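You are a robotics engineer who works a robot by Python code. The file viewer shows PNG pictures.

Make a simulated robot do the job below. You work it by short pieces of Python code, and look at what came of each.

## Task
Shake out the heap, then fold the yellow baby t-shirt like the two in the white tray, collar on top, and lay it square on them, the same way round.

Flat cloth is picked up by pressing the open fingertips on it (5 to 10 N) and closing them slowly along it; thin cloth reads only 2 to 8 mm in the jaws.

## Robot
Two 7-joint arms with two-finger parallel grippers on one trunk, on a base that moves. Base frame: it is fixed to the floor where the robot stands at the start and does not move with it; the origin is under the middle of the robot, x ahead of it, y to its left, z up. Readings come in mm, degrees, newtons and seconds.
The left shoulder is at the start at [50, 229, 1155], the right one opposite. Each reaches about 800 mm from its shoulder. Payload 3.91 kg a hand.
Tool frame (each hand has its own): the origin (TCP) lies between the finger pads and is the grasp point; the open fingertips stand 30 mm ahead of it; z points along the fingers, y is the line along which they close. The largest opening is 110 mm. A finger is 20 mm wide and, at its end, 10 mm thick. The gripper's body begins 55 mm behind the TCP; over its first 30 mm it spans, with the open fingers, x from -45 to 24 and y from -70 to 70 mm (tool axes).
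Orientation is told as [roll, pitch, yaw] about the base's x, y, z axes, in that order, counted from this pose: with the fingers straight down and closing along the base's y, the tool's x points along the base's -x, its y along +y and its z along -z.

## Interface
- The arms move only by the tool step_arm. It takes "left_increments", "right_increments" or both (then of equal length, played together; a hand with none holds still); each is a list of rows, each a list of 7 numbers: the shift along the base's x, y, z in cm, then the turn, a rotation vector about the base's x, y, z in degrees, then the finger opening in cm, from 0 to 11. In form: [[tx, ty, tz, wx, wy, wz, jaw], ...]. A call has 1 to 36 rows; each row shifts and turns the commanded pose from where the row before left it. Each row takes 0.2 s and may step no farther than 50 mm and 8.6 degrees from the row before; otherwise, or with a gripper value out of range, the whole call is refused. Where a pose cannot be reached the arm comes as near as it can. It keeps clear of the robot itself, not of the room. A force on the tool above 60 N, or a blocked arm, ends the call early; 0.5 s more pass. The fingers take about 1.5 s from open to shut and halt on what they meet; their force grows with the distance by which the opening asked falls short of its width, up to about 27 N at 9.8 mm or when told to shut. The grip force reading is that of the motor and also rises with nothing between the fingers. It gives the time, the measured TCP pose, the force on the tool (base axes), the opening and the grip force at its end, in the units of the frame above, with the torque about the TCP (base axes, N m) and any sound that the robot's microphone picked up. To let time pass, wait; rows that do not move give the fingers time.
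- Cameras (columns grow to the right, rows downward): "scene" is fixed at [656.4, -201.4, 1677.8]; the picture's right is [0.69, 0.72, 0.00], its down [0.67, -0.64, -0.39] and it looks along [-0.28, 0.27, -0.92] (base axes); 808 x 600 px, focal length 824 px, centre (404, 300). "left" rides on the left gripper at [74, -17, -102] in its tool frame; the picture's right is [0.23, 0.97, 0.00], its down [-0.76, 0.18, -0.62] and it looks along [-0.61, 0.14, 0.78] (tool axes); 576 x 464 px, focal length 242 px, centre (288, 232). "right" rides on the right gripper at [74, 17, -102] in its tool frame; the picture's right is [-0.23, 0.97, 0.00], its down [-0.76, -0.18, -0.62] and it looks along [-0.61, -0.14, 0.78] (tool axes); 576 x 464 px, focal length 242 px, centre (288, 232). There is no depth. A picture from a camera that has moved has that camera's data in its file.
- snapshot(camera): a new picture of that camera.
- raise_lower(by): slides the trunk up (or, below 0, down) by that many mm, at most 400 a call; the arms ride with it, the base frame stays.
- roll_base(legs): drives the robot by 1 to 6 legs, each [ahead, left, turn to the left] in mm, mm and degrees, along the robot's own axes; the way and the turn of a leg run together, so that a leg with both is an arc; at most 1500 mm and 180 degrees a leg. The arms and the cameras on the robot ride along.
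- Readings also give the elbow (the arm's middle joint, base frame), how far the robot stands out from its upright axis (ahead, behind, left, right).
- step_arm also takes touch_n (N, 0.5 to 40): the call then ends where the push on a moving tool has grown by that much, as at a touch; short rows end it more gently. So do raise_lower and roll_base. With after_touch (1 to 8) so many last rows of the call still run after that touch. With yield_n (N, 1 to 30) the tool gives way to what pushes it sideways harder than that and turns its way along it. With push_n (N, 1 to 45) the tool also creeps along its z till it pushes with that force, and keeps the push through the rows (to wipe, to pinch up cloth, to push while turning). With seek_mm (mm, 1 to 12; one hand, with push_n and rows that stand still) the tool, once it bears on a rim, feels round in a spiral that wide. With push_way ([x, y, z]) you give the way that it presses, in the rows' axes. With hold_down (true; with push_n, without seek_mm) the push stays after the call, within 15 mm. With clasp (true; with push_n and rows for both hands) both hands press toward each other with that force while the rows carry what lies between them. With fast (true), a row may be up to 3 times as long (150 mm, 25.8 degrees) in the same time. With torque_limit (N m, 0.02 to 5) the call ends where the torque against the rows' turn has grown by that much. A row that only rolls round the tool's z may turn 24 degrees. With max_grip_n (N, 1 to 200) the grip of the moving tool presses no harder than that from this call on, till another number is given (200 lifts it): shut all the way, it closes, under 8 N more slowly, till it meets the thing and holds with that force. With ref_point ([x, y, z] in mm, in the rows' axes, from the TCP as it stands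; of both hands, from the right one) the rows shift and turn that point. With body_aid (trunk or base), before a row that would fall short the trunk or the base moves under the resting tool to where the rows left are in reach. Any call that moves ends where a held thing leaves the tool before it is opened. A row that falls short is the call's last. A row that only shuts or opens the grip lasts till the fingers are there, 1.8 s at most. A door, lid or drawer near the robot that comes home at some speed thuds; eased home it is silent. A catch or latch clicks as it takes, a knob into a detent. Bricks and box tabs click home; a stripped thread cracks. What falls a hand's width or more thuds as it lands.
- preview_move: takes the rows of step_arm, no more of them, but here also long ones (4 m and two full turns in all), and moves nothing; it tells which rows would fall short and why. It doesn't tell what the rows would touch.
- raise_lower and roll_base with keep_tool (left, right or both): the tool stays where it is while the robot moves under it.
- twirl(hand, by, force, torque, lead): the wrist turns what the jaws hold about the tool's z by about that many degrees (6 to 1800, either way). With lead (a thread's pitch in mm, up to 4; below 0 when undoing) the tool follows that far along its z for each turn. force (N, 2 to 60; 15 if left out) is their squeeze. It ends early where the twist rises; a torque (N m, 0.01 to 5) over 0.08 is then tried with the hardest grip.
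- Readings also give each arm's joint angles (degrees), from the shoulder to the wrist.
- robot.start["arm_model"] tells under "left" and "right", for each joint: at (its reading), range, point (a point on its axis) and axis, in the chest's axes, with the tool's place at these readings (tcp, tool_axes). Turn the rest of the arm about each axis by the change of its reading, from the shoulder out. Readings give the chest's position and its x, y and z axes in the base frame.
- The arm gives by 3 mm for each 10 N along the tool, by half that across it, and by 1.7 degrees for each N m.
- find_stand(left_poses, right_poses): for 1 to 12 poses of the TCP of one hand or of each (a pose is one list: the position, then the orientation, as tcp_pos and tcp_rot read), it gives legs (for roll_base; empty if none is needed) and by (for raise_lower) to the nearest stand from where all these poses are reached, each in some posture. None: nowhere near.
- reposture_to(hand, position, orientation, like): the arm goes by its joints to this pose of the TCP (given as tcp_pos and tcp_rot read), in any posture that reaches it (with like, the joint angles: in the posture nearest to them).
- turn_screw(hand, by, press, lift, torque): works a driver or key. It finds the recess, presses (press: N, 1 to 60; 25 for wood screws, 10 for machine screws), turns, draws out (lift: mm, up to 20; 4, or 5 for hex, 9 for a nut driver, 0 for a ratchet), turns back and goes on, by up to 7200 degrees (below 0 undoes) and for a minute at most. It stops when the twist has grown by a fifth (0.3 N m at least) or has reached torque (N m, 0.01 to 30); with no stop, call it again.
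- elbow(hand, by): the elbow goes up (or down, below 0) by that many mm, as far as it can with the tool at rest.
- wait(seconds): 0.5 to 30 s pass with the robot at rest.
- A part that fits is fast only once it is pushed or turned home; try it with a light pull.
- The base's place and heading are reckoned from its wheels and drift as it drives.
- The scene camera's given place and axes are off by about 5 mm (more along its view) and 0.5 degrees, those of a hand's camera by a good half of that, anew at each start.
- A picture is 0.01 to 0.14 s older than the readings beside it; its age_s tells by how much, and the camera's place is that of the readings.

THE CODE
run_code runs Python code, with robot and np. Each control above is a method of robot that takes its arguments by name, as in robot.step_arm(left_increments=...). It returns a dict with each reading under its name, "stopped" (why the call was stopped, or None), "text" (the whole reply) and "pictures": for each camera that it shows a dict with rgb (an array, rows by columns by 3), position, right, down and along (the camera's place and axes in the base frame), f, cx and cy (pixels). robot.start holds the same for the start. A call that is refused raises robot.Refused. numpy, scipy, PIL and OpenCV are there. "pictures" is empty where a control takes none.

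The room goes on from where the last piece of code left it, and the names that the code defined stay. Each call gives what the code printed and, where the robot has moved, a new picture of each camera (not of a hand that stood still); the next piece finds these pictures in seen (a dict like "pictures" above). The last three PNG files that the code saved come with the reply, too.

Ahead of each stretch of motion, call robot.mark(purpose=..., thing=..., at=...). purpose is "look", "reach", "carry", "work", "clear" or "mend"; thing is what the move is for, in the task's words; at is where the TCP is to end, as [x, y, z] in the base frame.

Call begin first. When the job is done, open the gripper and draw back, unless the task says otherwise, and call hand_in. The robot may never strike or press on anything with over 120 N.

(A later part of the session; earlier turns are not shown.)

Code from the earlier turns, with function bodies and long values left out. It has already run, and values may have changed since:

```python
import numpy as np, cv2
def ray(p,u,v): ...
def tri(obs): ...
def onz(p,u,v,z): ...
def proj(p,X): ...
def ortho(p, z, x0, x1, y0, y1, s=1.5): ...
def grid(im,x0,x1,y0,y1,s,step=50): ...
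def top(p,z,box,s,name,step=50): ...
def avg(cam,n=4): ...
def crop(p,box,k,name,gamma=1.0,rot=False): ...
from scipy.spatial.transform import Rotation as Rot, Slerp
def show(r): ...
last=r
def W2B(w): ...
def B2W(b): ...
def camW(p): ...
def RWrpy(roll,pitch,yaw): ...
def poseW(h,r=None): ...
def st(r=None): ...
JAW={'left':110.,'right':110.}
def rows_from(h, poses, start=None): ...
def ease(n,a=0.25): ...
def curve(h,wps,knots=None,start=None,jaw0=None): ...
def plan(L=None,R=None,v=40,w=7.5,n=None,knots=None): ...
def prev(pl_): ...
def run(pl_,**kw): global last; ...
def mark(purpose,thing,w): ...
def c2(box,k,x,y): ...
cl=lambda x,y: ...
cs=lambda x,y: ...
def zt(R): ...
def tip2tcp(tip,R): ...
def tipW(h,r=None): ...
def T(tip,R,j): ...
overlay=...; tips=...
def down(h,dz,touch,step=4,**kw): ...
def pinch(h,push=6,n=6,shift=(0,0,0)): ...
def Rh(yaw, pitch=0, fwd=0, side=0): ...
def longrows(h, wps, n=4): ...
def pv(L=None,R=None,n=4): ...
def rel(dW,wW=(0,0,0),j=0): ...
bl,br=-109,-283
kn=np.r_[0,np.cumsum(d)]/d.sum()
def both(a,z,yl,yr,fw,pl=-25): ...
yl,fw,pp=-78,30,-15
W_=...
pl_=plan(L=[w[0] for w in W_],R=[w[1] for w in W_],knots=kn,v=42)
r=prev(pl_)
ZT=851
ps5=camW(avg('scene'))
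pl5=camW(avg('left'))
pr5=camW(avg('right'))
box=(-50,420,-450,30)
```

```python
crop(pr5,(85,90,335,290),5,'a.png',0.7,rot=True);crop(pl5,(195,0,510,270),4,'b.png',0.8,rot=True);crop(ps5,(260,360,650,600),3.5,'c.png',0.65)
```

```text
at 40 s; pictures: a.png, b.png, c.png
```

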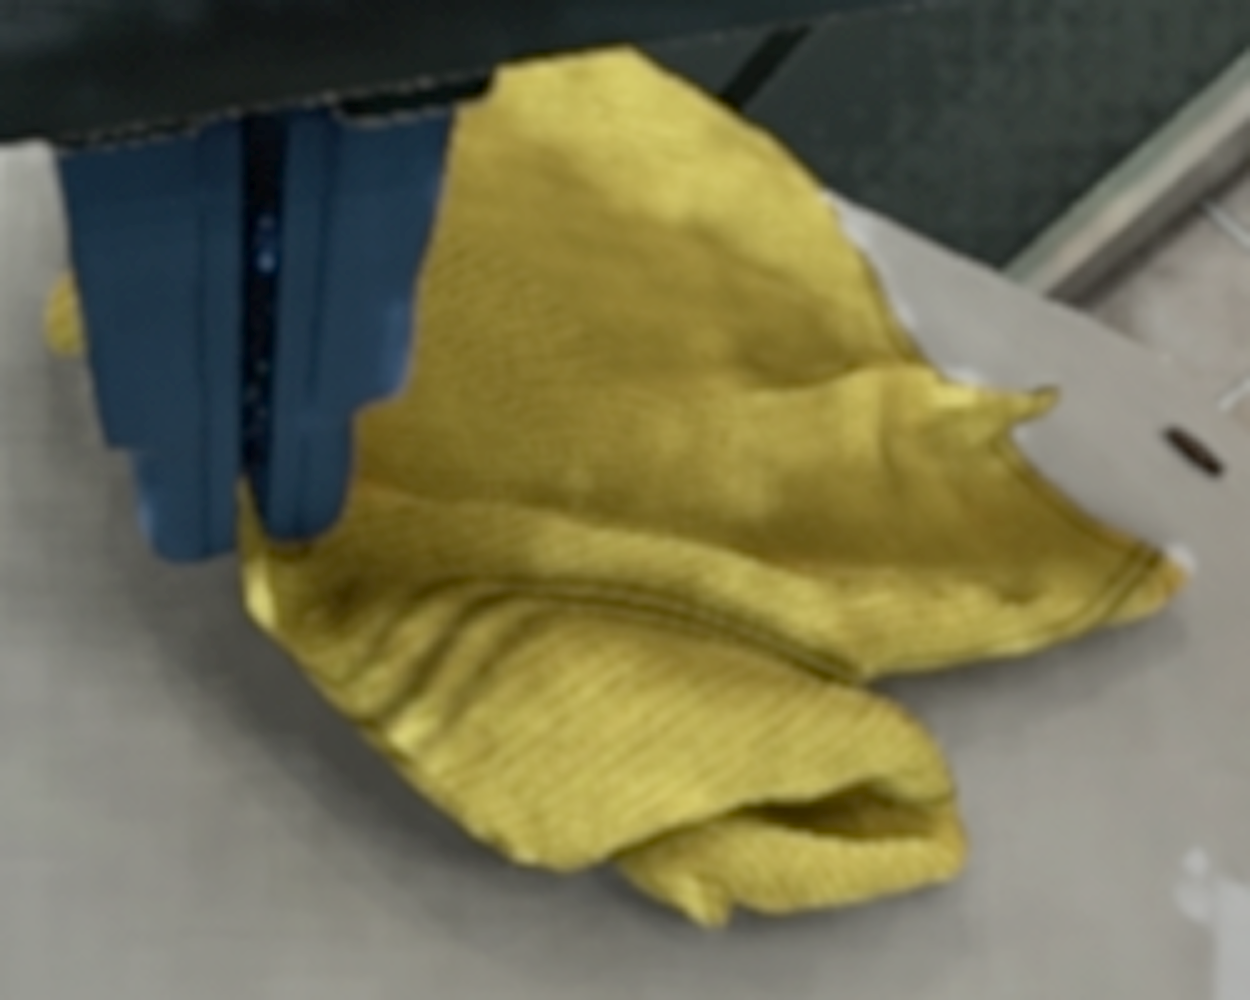

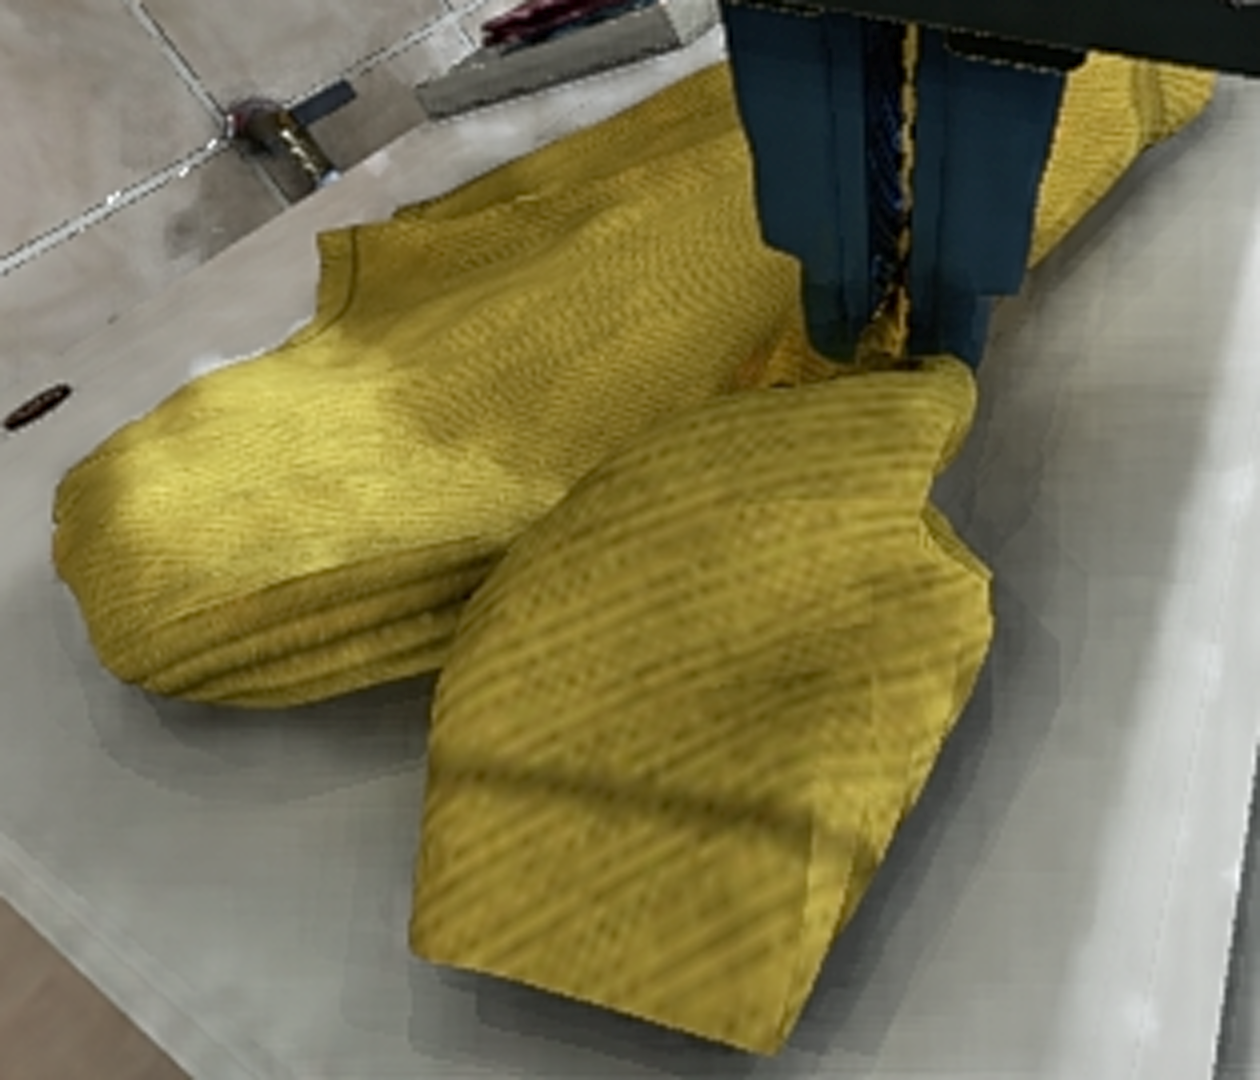

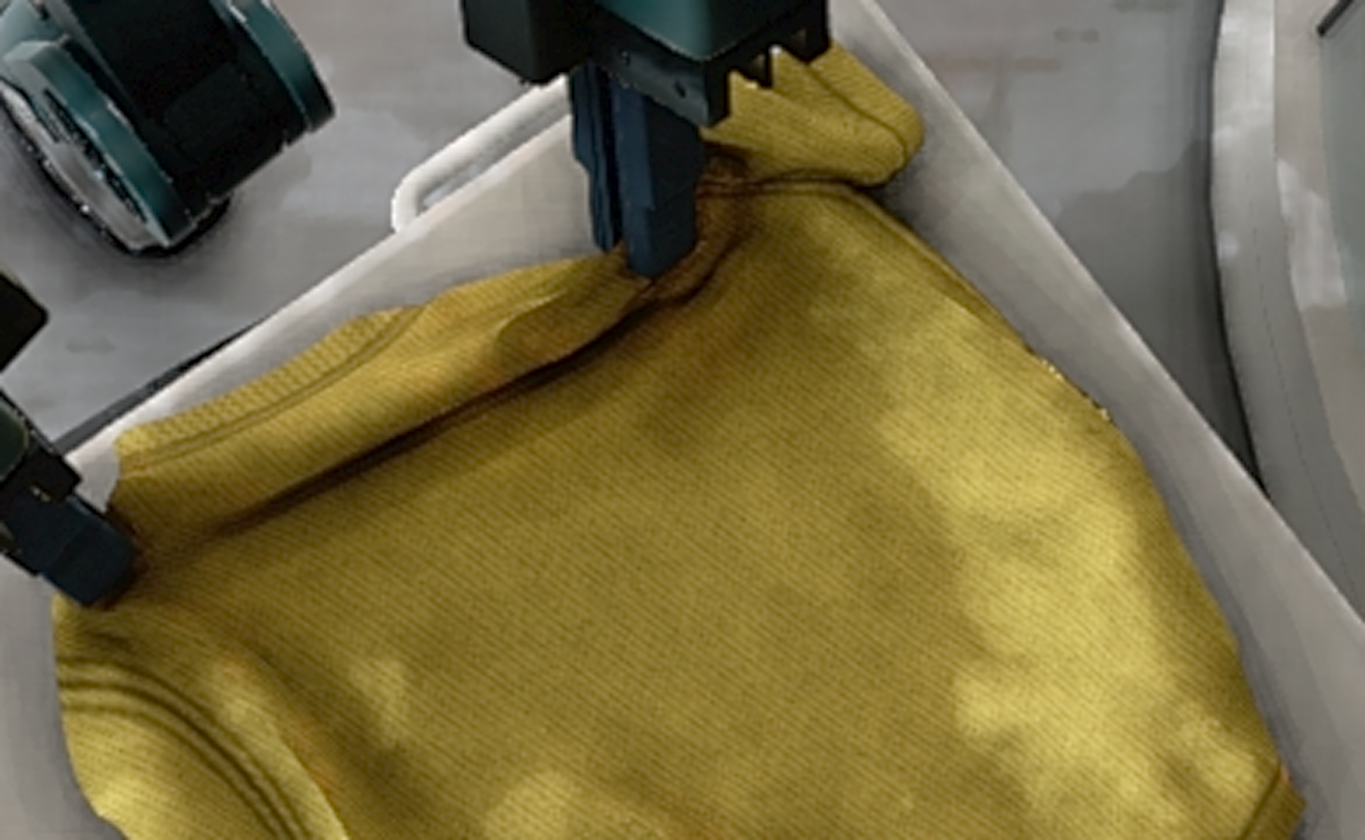

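```python
pL,RLc=poseW('left');pR,RRc=poseW('right')
op={'left_increments':[[0,0,0,0,0,0,1.8]],'right_increments':[[0,0,0,0,0,0,1.6]]}
JAW['left']=18;JAW['right']=16
Lw=[(pL-zt(RLc)*40+[-5,0,0],RLc,20),([70,-75,1020],Rh(-50,-14,12),30),([140,-100,1120],Rh(-25,-12),36)]
Rw=[(pR-zt(RRc)*40+[-5,0,0],Rh(-256,-12,30),20),([55,-340,1000],Rh(-220,-5,15),30),([120,-385,1050],Rh(-185,0,5),40)]
pl_=plan(L=Lw,R=Rw,knots=[0,.2,.6,1])
for k in pl_: pl_[k]=op[k]+pl_[k]
r=prev(pl_)
if 'every row' in r['text']:
    mark('clear','yellow baby t-shirt',Lw[-1][0])
    run(pl_)
    ps6=camW(avg('scene'));pl6=camW(avg('left'));pr6=camW(avg('right'))
    box=(-50,420,-450,30)
    top(ps6,ZT+5,box,2,'a.png');top(pr6,ZT+5,box,2,'b.png');top(pl6,ZT+5,box,2,'c.png')
```

```text
16 rows: left hand would fall short: row 4, 5 (row 4: joint 4, 7 at its end (1 is at the shoulder); short by 8.0 mm and 0.0 degrees; another posture of the arm reaches the last pose; with body_aid the robot looks for a place from which the rows are in reach)
at 40 s; pictures: scene
```

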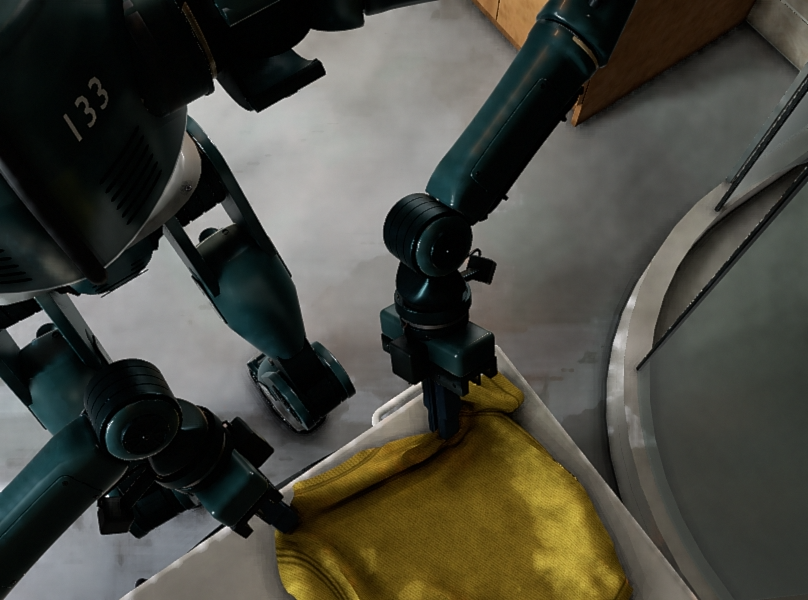

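```python
Lw[0]=(pL-zt(RLc)*40+[3,0,4],Rh(-70,-15,20),20)
pl_=plan(L=Lw,R=Rw,knots=[0,.2,.6,1])
for k in pl_: pl_[k]=op[k]+pl_[k]
r=prev(pl_)
if 'every row' in r['text']:
    mark('clear','yellow baby t-shirt',Lw[-1][0])
    run(pl_)
    ps6=camW(avg('scene'));pl6=camW(avg('left'));pr6=camW(avg('right'))
    box=(-50,420,-450,30)
    top(ps6,ZT+5,box,2,'a.png');top(pr6,ZT+5,box,2,'b.png');top(pl6,ZT+5,box,2,'c.png')
```

```text
16 rows: every row is in reach
t 44.4 stopped None
left W [ 140.9  -99.2 1121.6] [ -0.2 -12.1 -24.8] F [0.1, -0.5, 1.0] w 35.8 g 0.0 J [123.8, 44.8, -106.9, 99.0, -71.0, 83.1, -153.3] elbW [ -98.  139. 1278.]
right W [ 120.3 -384.6 1047.1] [  0.    4.9 174.8] F [0.7, -0.3, -0.7] w 39.8 g 0.0 J [92.6, 28.4, -78.1, 98.5, -90.6, 101.4, 75.1] elbW [ -10. -656. 1170.]
chest [-342. -295. 1153.] [-374.0, 129.0] {}
at 44 s; pictures: scene, right, left, a.png, b.png, c.png
```

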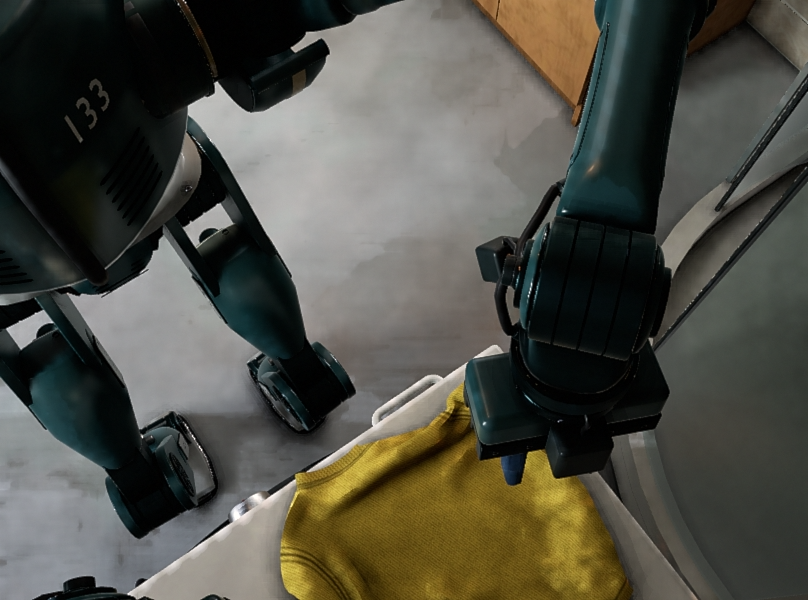

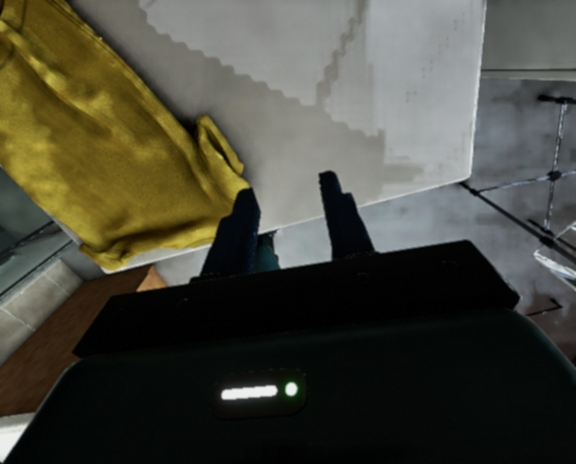

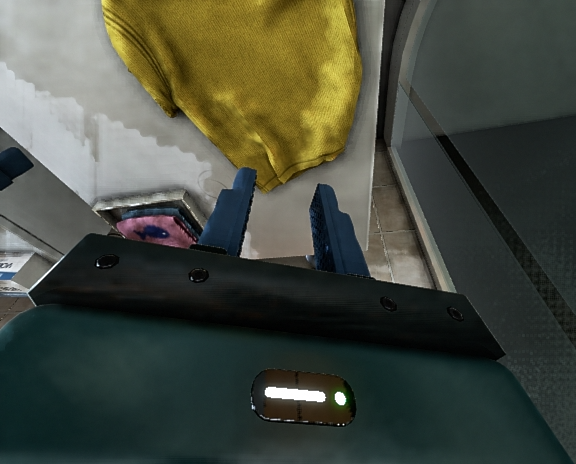

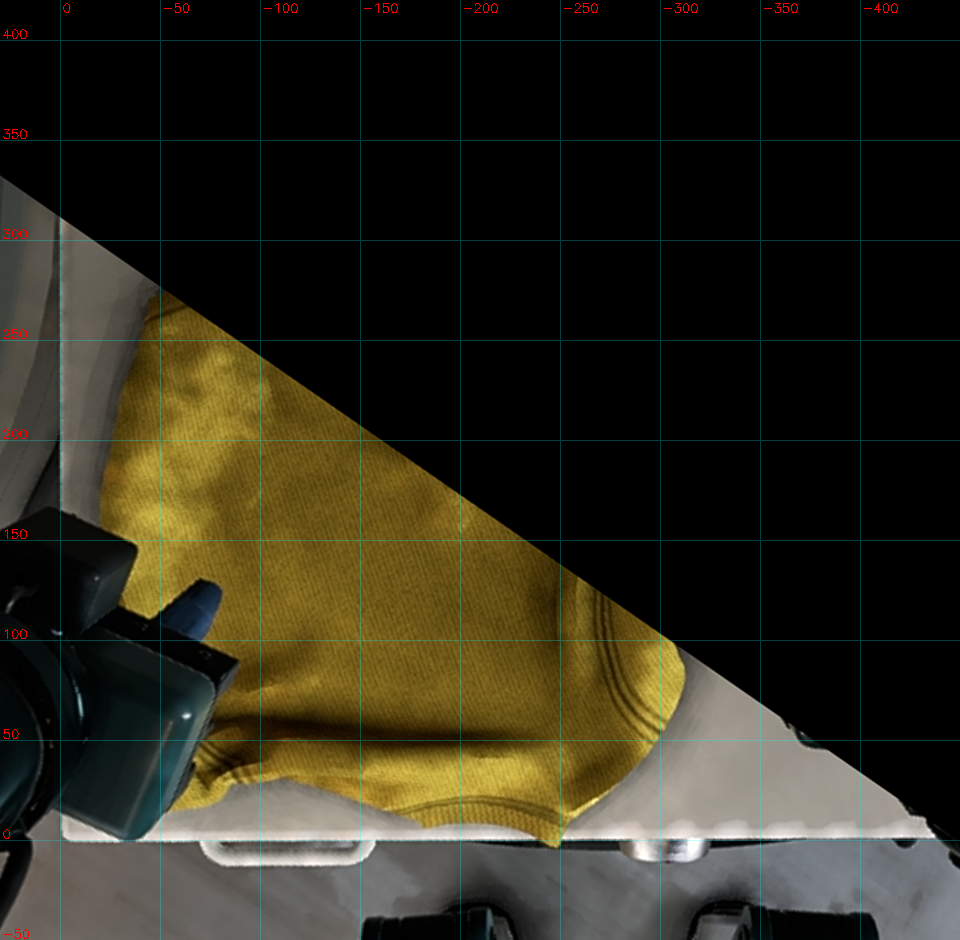

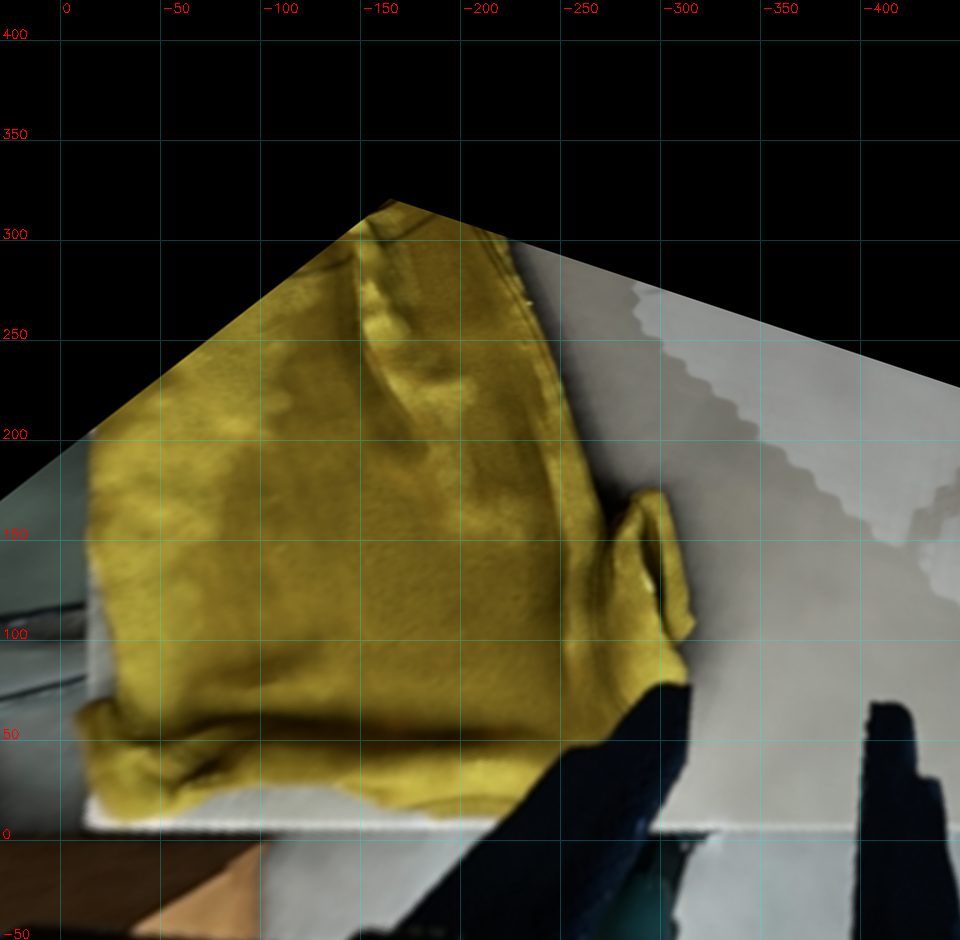

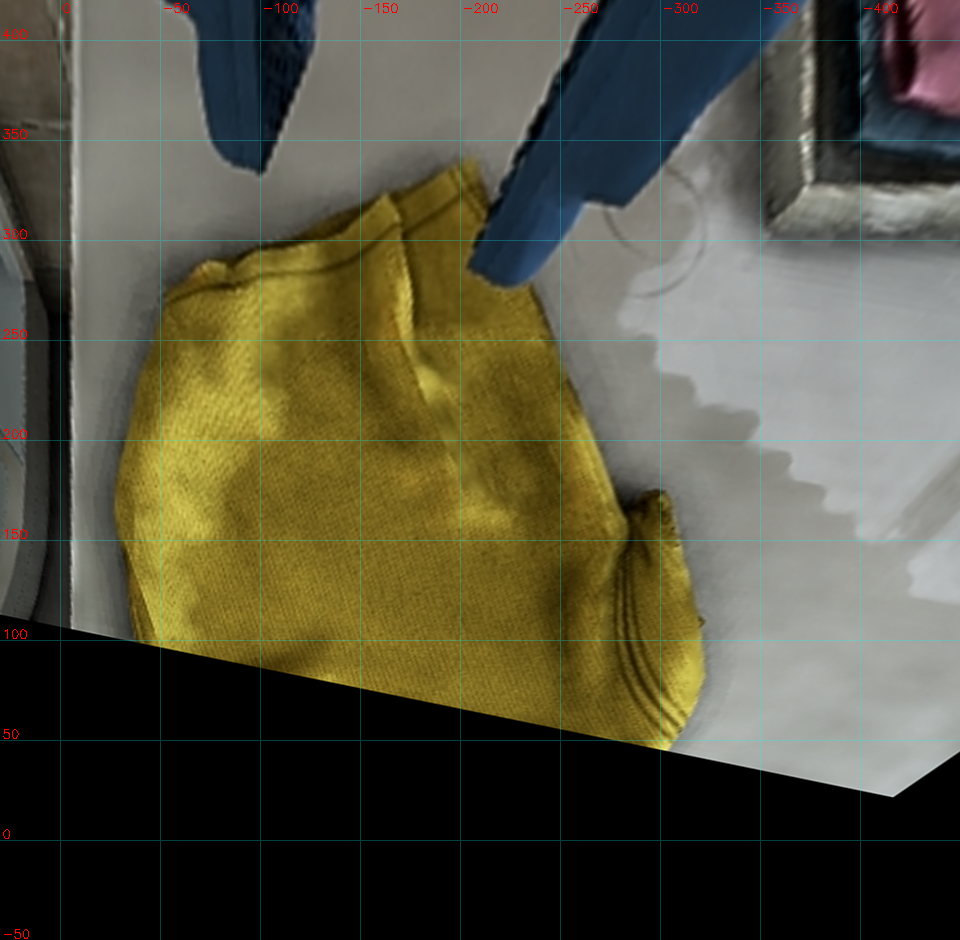

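```python
crop(pr6,(170,100,270,210),10,'a.png',0.6);crop(pl6,(90,0,200,130),8,'b.png',0.8,rot=True);crop(pr5,(130,95,240,175),11,'c.png',0.7,rot=True)
```

```text
at 44 s; pictures: a.png, b.png, c.png
```

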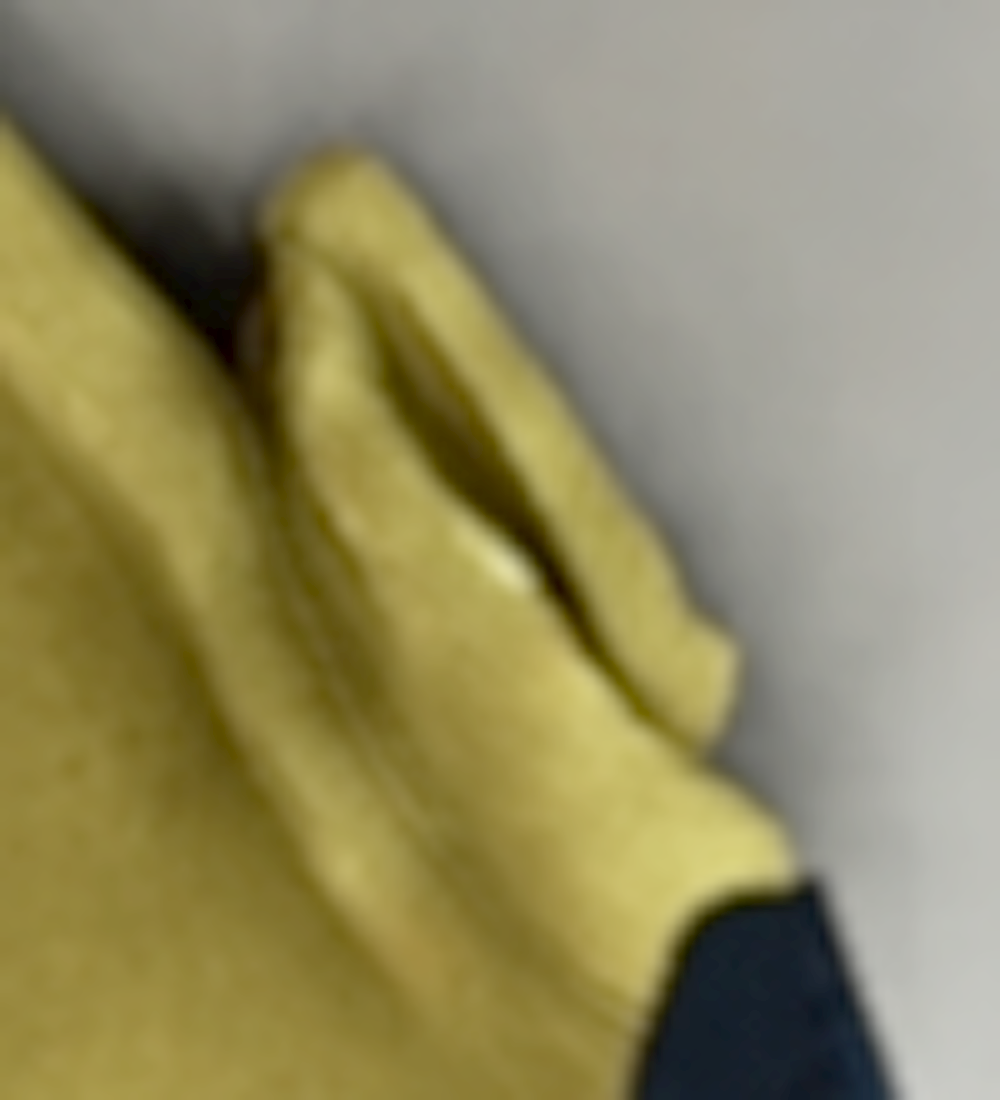

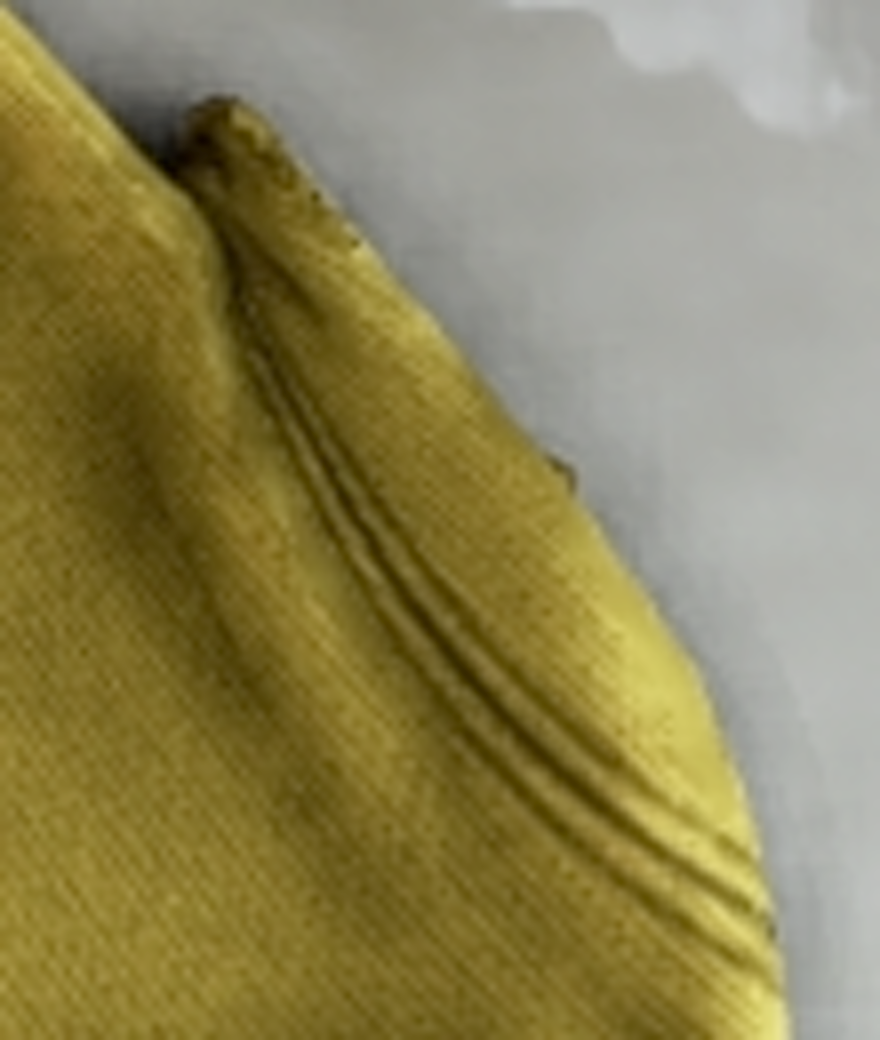

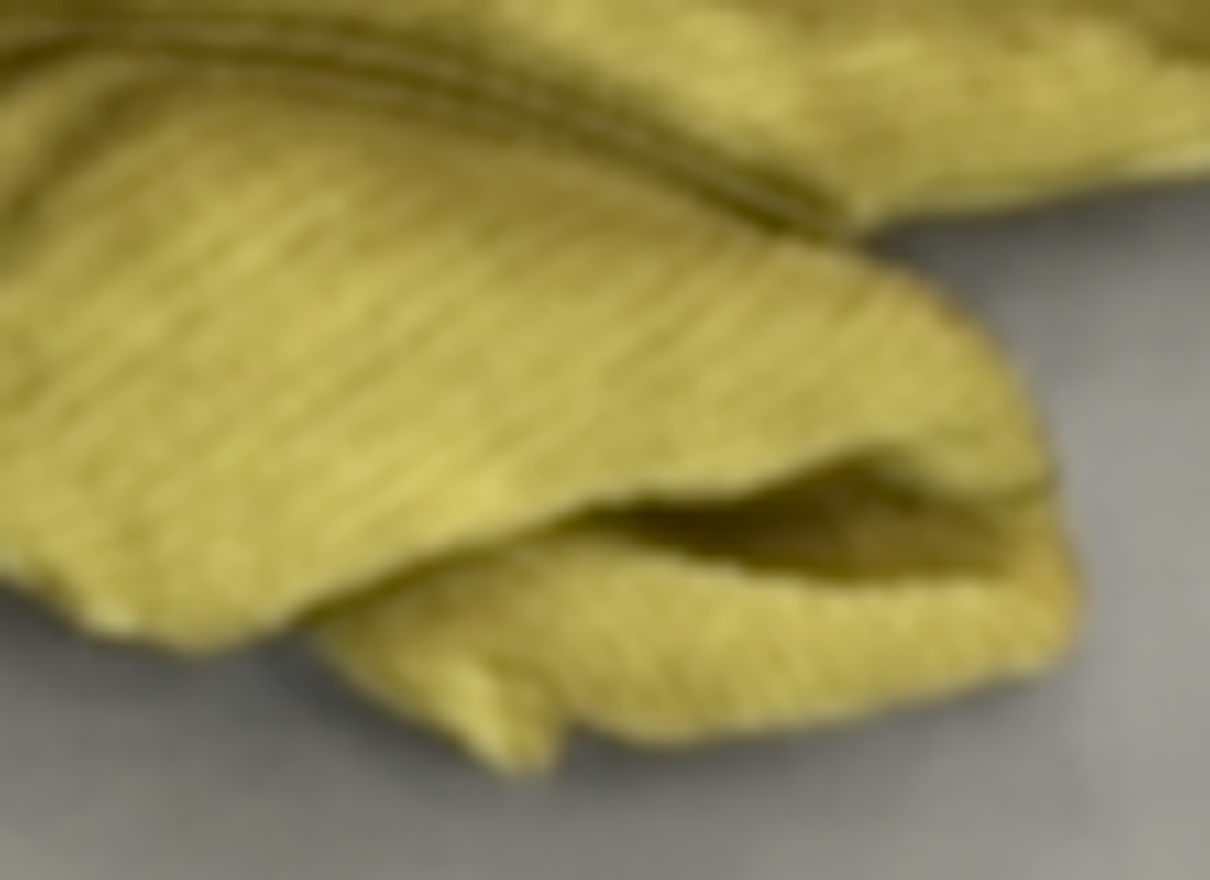

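```python
A6=lambda x,y:c2((170,100),10,x,y)
B6=lambda x,y:(200-(x+.5)/8-.5,130-(y+.5)/8-.5)
C5=lambda x,y:(240-(x+.5)/11-.5,175-(y+.5)/11-.5)
print('corner',tri([(pr6,*A6(735,660)),(pl6,*B6(570,475)),(pr5,*C5(525,770))]))
print('far end',tri([(pr6,*A6(345,150)),(pl6,*B6(225,100)),(pr5,*C5(1075,640))]))
print('seam end',tri([(pr6,*A6(280,232)),(pr5,*C5(1055,485))]))
print('crevice near end',tri([(pr6,*A6(610,670)),(pr5,*C5(570,520))]))
print('junction',tri([(pr6,*A6(700,760)),(pr5,*C5(310,620))]))
print('top lip',tri([(pr6,*A6(400,410)),(pr5,*C5(860,460))]))
print('armpit',tri([(pl6,*B6(235,290)),(pr5,*C5(850,225))]))
```

```text
corner (array([ 108.1343051 , -318.19161231,  858.70836174]), [0.6, 0.9, 0.9])
far end (array([ 174.93876151, -299.28998837,  855.37352521]), [1.0, 0.8, 0.7])
seam end (array([ 170.6946669 , -290.59651308,  861.94497892]), [1.0, 1.0])
crevice near end (array([ 113.39581921, -304.16508708,  863.64753242]), [0.3, 0.3])
junction (array([  97.20713158, -308.07456168,  855.42412173]), [1.1, 1.1])
top lip (array([ 148.90769962, -293.2498359 ,  861.68529604]), [0.1, 0.1])
armpit (array([ 144.14821522, -278.51679607,  869.09299877]), [4.0, 4.0])
at 44 s; pictures: none, as the robot has not moved
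```

```python
print(onz(pl6,*[proj(pl6,[340,-205,856])][0],856))
def Ry_(yaw,lean=0,roll=0):
    # camera on the far side; closing axis perpendicular to heading 'yaw'; lean: fingers toward heading; roll: fingers toward the left of heading
    return Rot.from_euler('z',yaw,degrees=True)*Rot.from_euler('x',roll,degrees=True)*Rot.from_euler('y',-lean,degrees=True)*Rot.from_euler('z',180,degrees=True)
RLh=Ry_(20,33);RRs=Ry_(14,5,32)
gh=np.array([318,-203,858.]);gs=np.array([135,-305,860.])
Lw=[T([215,-140,1040],Rh(88,0,12),34),T(gh+[-12,-4,60],RLh,32)]
Rw=[T([135,-350,960],Ry_(4,5,15),30),T(gs+[-8,-35,42],RRs,26)]
print(pv(L=Lw+[T(gh,RLh,32),T([330,-365,885],Ry_(0,33,-10),0),T([330,-315,910],Ry_(0,33,-10),0),T([330,-265,872],Ry_(0,33,-20),0)],
         R=Rw+[T(gs,RRs,26),T([115,-455,875],Ry_(-10,5,32),0),T([115,-315,990],Ry_(0,5,20),0),T([115,-185,872],Ry_(15,5,25),0)]))
```

```text
[ 340.04721526 -204.97478071  856.        ]
right hand would fall short: row 24 (row 24: the arm would meet the other arm; short by 37.0 mm and 3.0 degrees; another posture of the arm reaches the last pose; with body_aid the robot looks for a place from which the rows are in reach)
at 44 s; pictures: scene
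```

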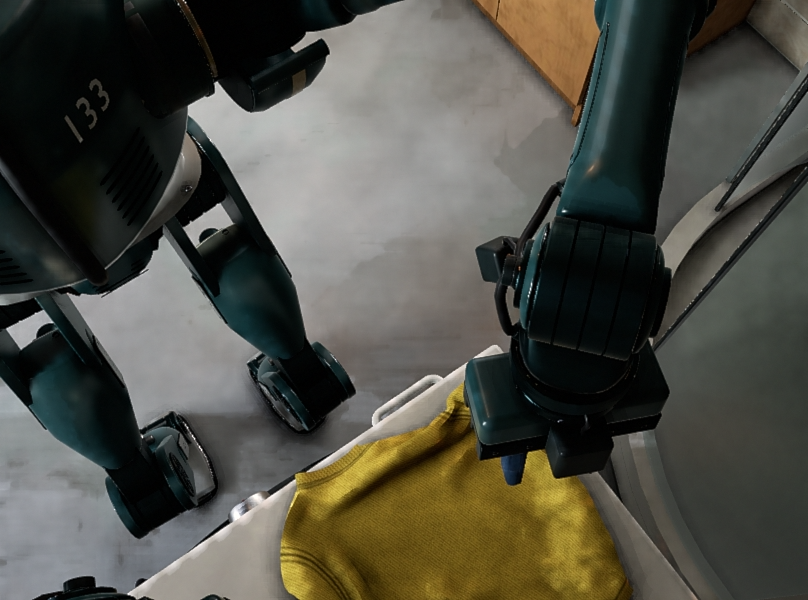

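```python
for le,re in [(Ry_(0,25,-25),Ry_(15,20,35)),(Ry_(0,20,-35),Ry_(15,25,25)),(Ry_(0,25,-20),Ry_(0,30,30)),(Ry_(0,25,-35),Ry_(15,20,20))]:
    print(pv(L=Lw+[T(gh,RLh,32),T([330,-365,885],Ry_(0,33,-10),0),T([330,-315,910],Ry_(0,30,-20),0),T([330,-265,872],le,0)],
         R=Rw+[T(gs,RRs,26),T([115,-455,875],Ry_(-10,5,32),0),T([115,-315,990],Ry_(0,10,25),0),T([115,-185,872],re,0)]))
```

```text
every row is in reach
every row is in reach
every row is in reach
every row is in reach
at 44 s; pictures: scene
```

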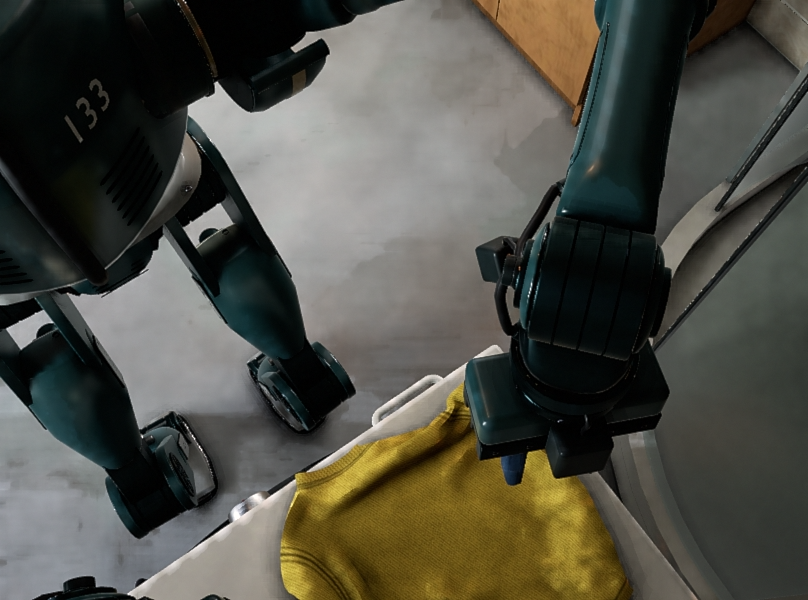

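```python
pl_=plan(L=Lw,R=Rw,knots=[0,.5,1],w=15,v=40)
r=prev(pl_)
if 'every row' in r['text']:
    mark('reach','right hem corner and sleeve of the yellow baby t-shirt',tip2tcp(gh,RLh))
    run(pl_,fast=True)
    ps7=camW(avg('scene'));pl7=camW(avg('left'));pr7=camW(avg('right'))
    overlay(pl7,tips(gh+[0,0,-4],RLh,32),3,'a.png',(100,0,476,300),rot=False);overlay(pr7,tips(gs,RRs,26),4,'b.png',(150,20,426,280),rot=False,gamma=0.65)
    top(ps7,ZT+5,(-50,420,-450,30),2,'c.png')
```

```text
18 rows: every row is in reach
t 48.4 stopped None
left W [ 292.2 -214.7  942.7] [-1.000e-01  3.300e+01 -1.602e+02] F [-1.1, 0.1, 0.3] w 33.0 g 0.1 J [104.8, 6.7, -126.6, 69.7, -98.7, 58.8, 89.3] elbW [  12.  -46. 1222.]
right W [ 129.5 -356.8  927.9] [ -32.     4.3 -168.5] F [0.0, -0.7, 0.1] w 26.5 g 0.1 J [68.1, 36.7, -71.9, 95.8, -86.2, 71.2, 40.6] elbW [ -47. -693. 1062.]
chest [-342. -295. 1154.] [-374.0, 129.0] {}
at 48 s; pictures: scene, right, left, a.png, b.png, c.png
```

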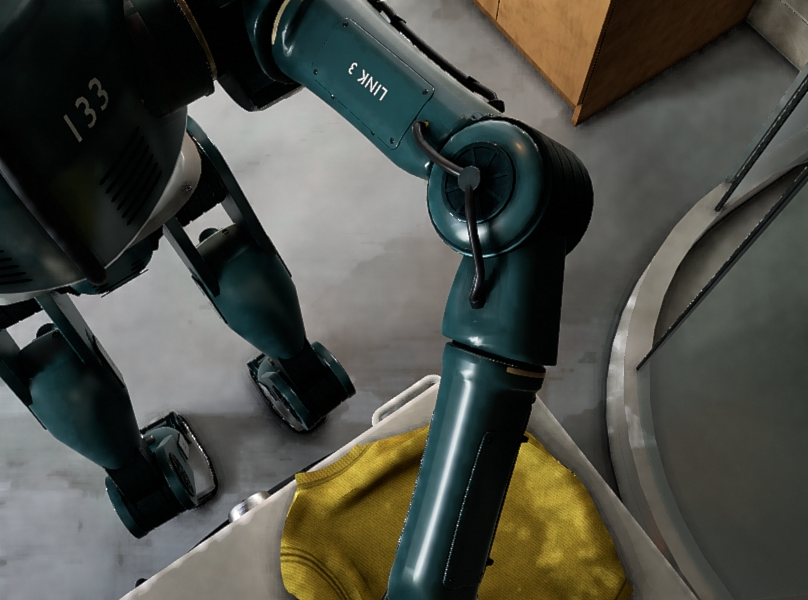

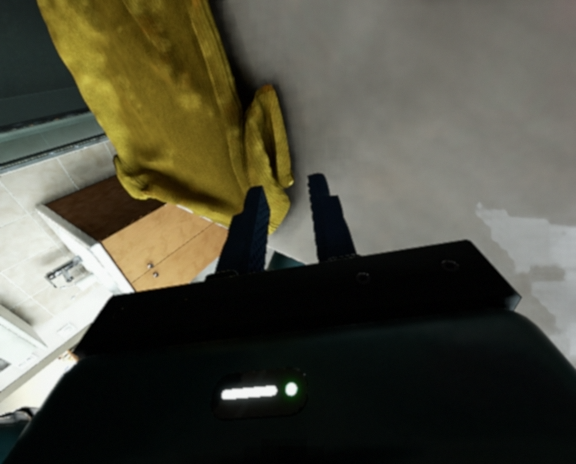

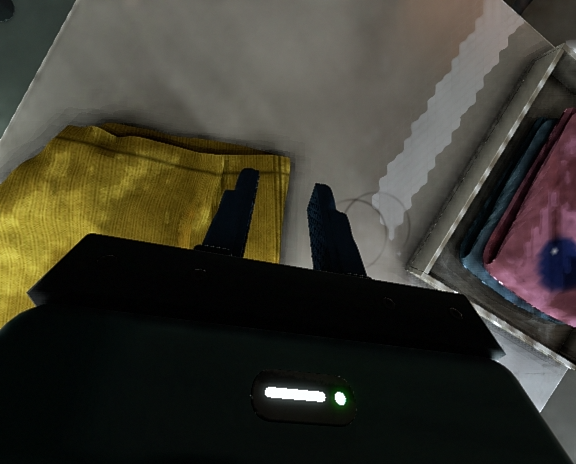

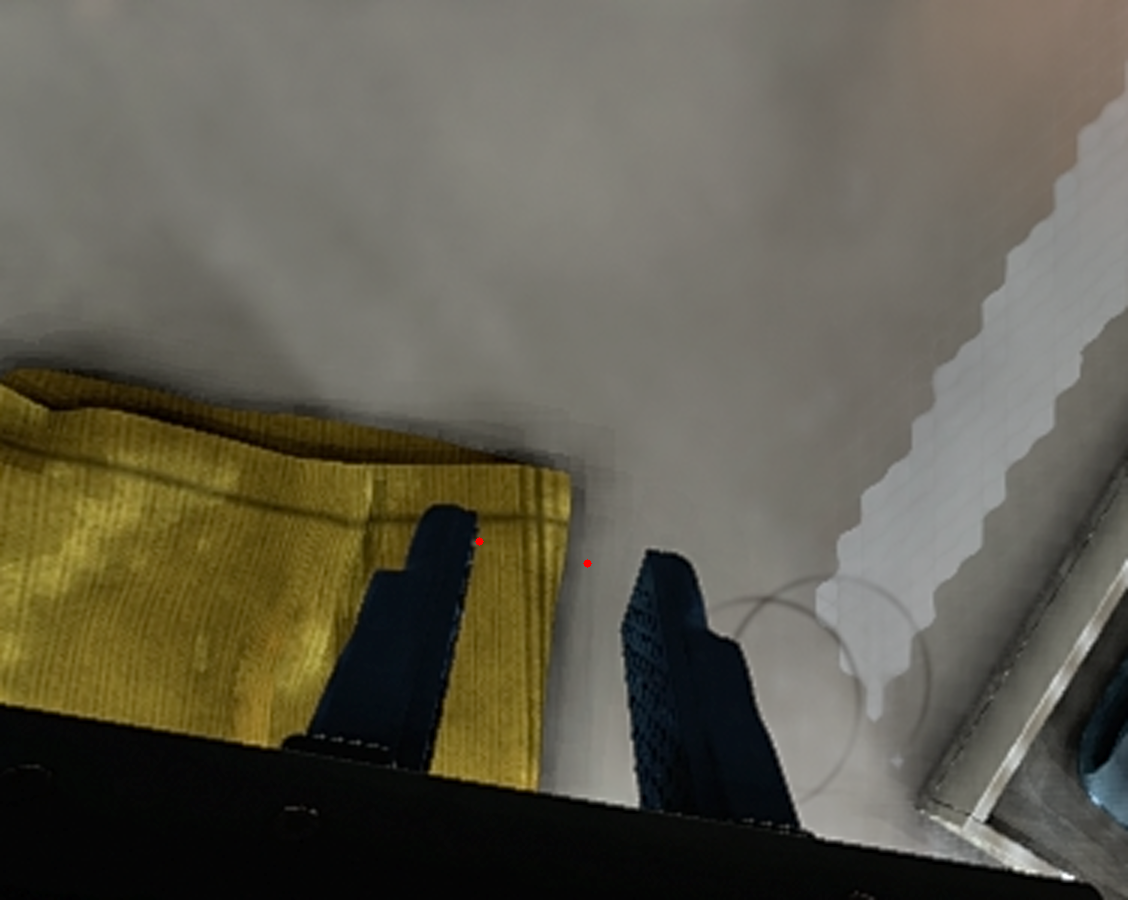

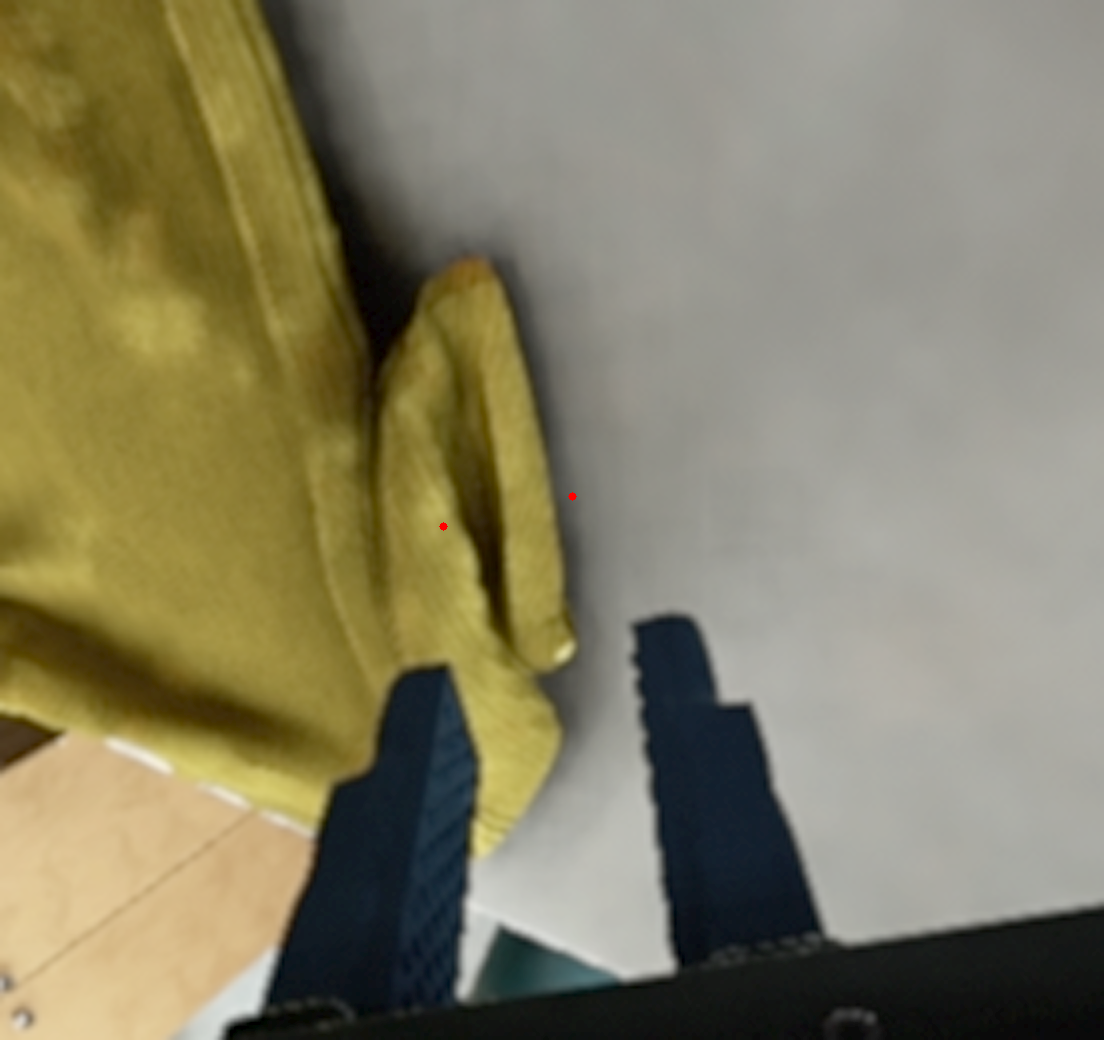

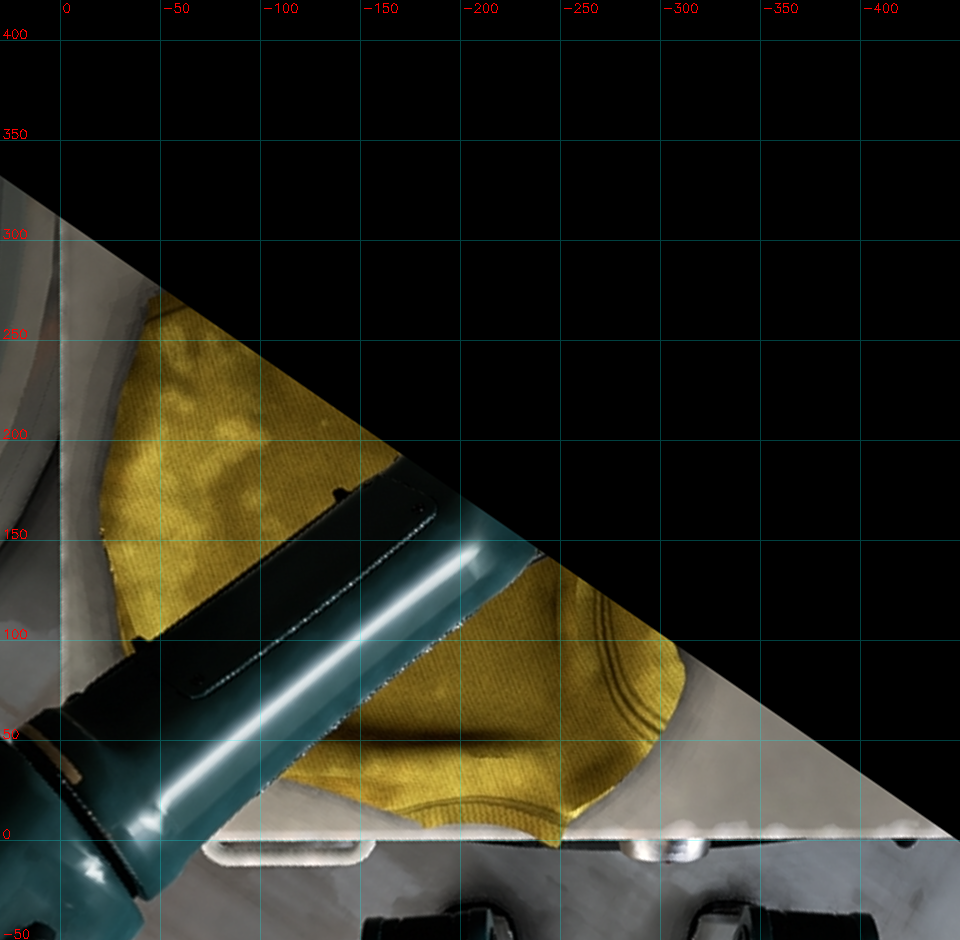

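```python
gh=np.array([322,-202,858.]);RRs=Ry_(14,5,13);gs=np.array([138,-307,856.])
pl_=plan(L=[T(gh+[-4,-1,28],RLh,32),T(gh+[0,0,14],RLh,32),T(gh+[0,0,8],RLh,32)],R=[T(gs+[-3,-12,26],RRs,19),T(gs+[-1.5,-6,12],RRs,19),T(gs+[0,0,8],RRs,19)],knots=[0,.55,.8,1],n=8)
mark('reach','right hem corner and sleeve of the yellow baby t-shirt',tip2tcp(gh,RLh))
run(pl_)
if not last['stopped']:
    down('right',12,3,3)
    print(tipW('left'),tipW('right'))
    down('left',14,3,3)
print(tipW('left'),tipW('right'))
pl8=camW(avg('left'));pr8=camW(avg('right'))
crop(pl8,(180,90,400,280),5,'a.png',0.7);crop(pr8,(180,90,400,280),5,'b.png',0.6)
```

```text
t 50.2 stopped None
left W [ 303.9 -207.3  891.5] [   0.    32.9 -159.8] F [0.2, 0.4, -0.4] w 33.0 g 0.0 J [96.0, 6.5, -123.8, 63.1, -105.1, 57.6, 88.4] elbW [  15.  -48. 1175.]
right W [ 135.4 -314.2  893. ] [ -13.3    4.9 -167.5] F [0.3, -0.3, -0.3] w 19.3 g 0.1 J [74.0, 23.0, -82.1, 90.4, -100.7, 78.0, 52.8] elbW [  -6. -629. 1072.]
chest [-342. -295. 1153.] [-374.0, 129.0] {}
t 51.8 stopped stopped in row 4 (right hand): the force on the tool changed by as much as was asked; the commanded pose now lies on the row's line, as far along as the tool got
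left W [ 303.6 -207.4  891.1] [   0.    32.9 -159.8] F [0.8, -0.4, 0.0] w 33.0 g 0.0 J [96.0, 6.5, -123.8, 63.2, -105.1, 57.5, 88.4] elbW [  15.  -48. 1175.]
right W [ 135.2 -313.8  884.7] [ -13.3    4.9 -167.4] F [0.2, -0.6, -0.5] w 19.3 g 0.0 J [73.1, 23.0, -82.6, 89.9, -101.4, 77.1, 52.3] elbW [  -9. -629. 1073.]
chest [-343. -295. 1153.] [-374.0, 129.0] {}
[ 318.86924075 -201.7364776   865.91140406] [ 136.08455355 -306.54125799  855.61133423]
t 53.4 stopped stopped in row 5 (left hand): the force on the tool changed by as much as was asked; the commanded pose now lies on the row's line, as far along as the tool got
left W [ 305.3 -206.5  882.1] [-1.000e-01  3.300e+01 -1.599e+02] F [0.0, 0.1, 1.6] w 33.0 g 0.0 J [95.0, 6.2, -124.0, 62.4, -105.7, 57.0, 88.6] elbW [  17.  -49. 1170.]
right W [ 135.2 -314.   884.7] [ -13.3    4.9 -167.5] F [-0.4, 0.0, -0.4] w 19.3 g 0.0 J [73.1, 23.0, -82.6, 89.9, -101.4, 77.0, 52.3] elbW [  -9. -629. 1073.]
chest [-343. -295. 1153.] [-374.0, 129.0] {}
[ 320.58626042 -200.82472052  856.93992128] [ 136.12854377 -306.74042677  855.61133423]
at 53 s; pictures: scene, right, left, a.png, b.png
```

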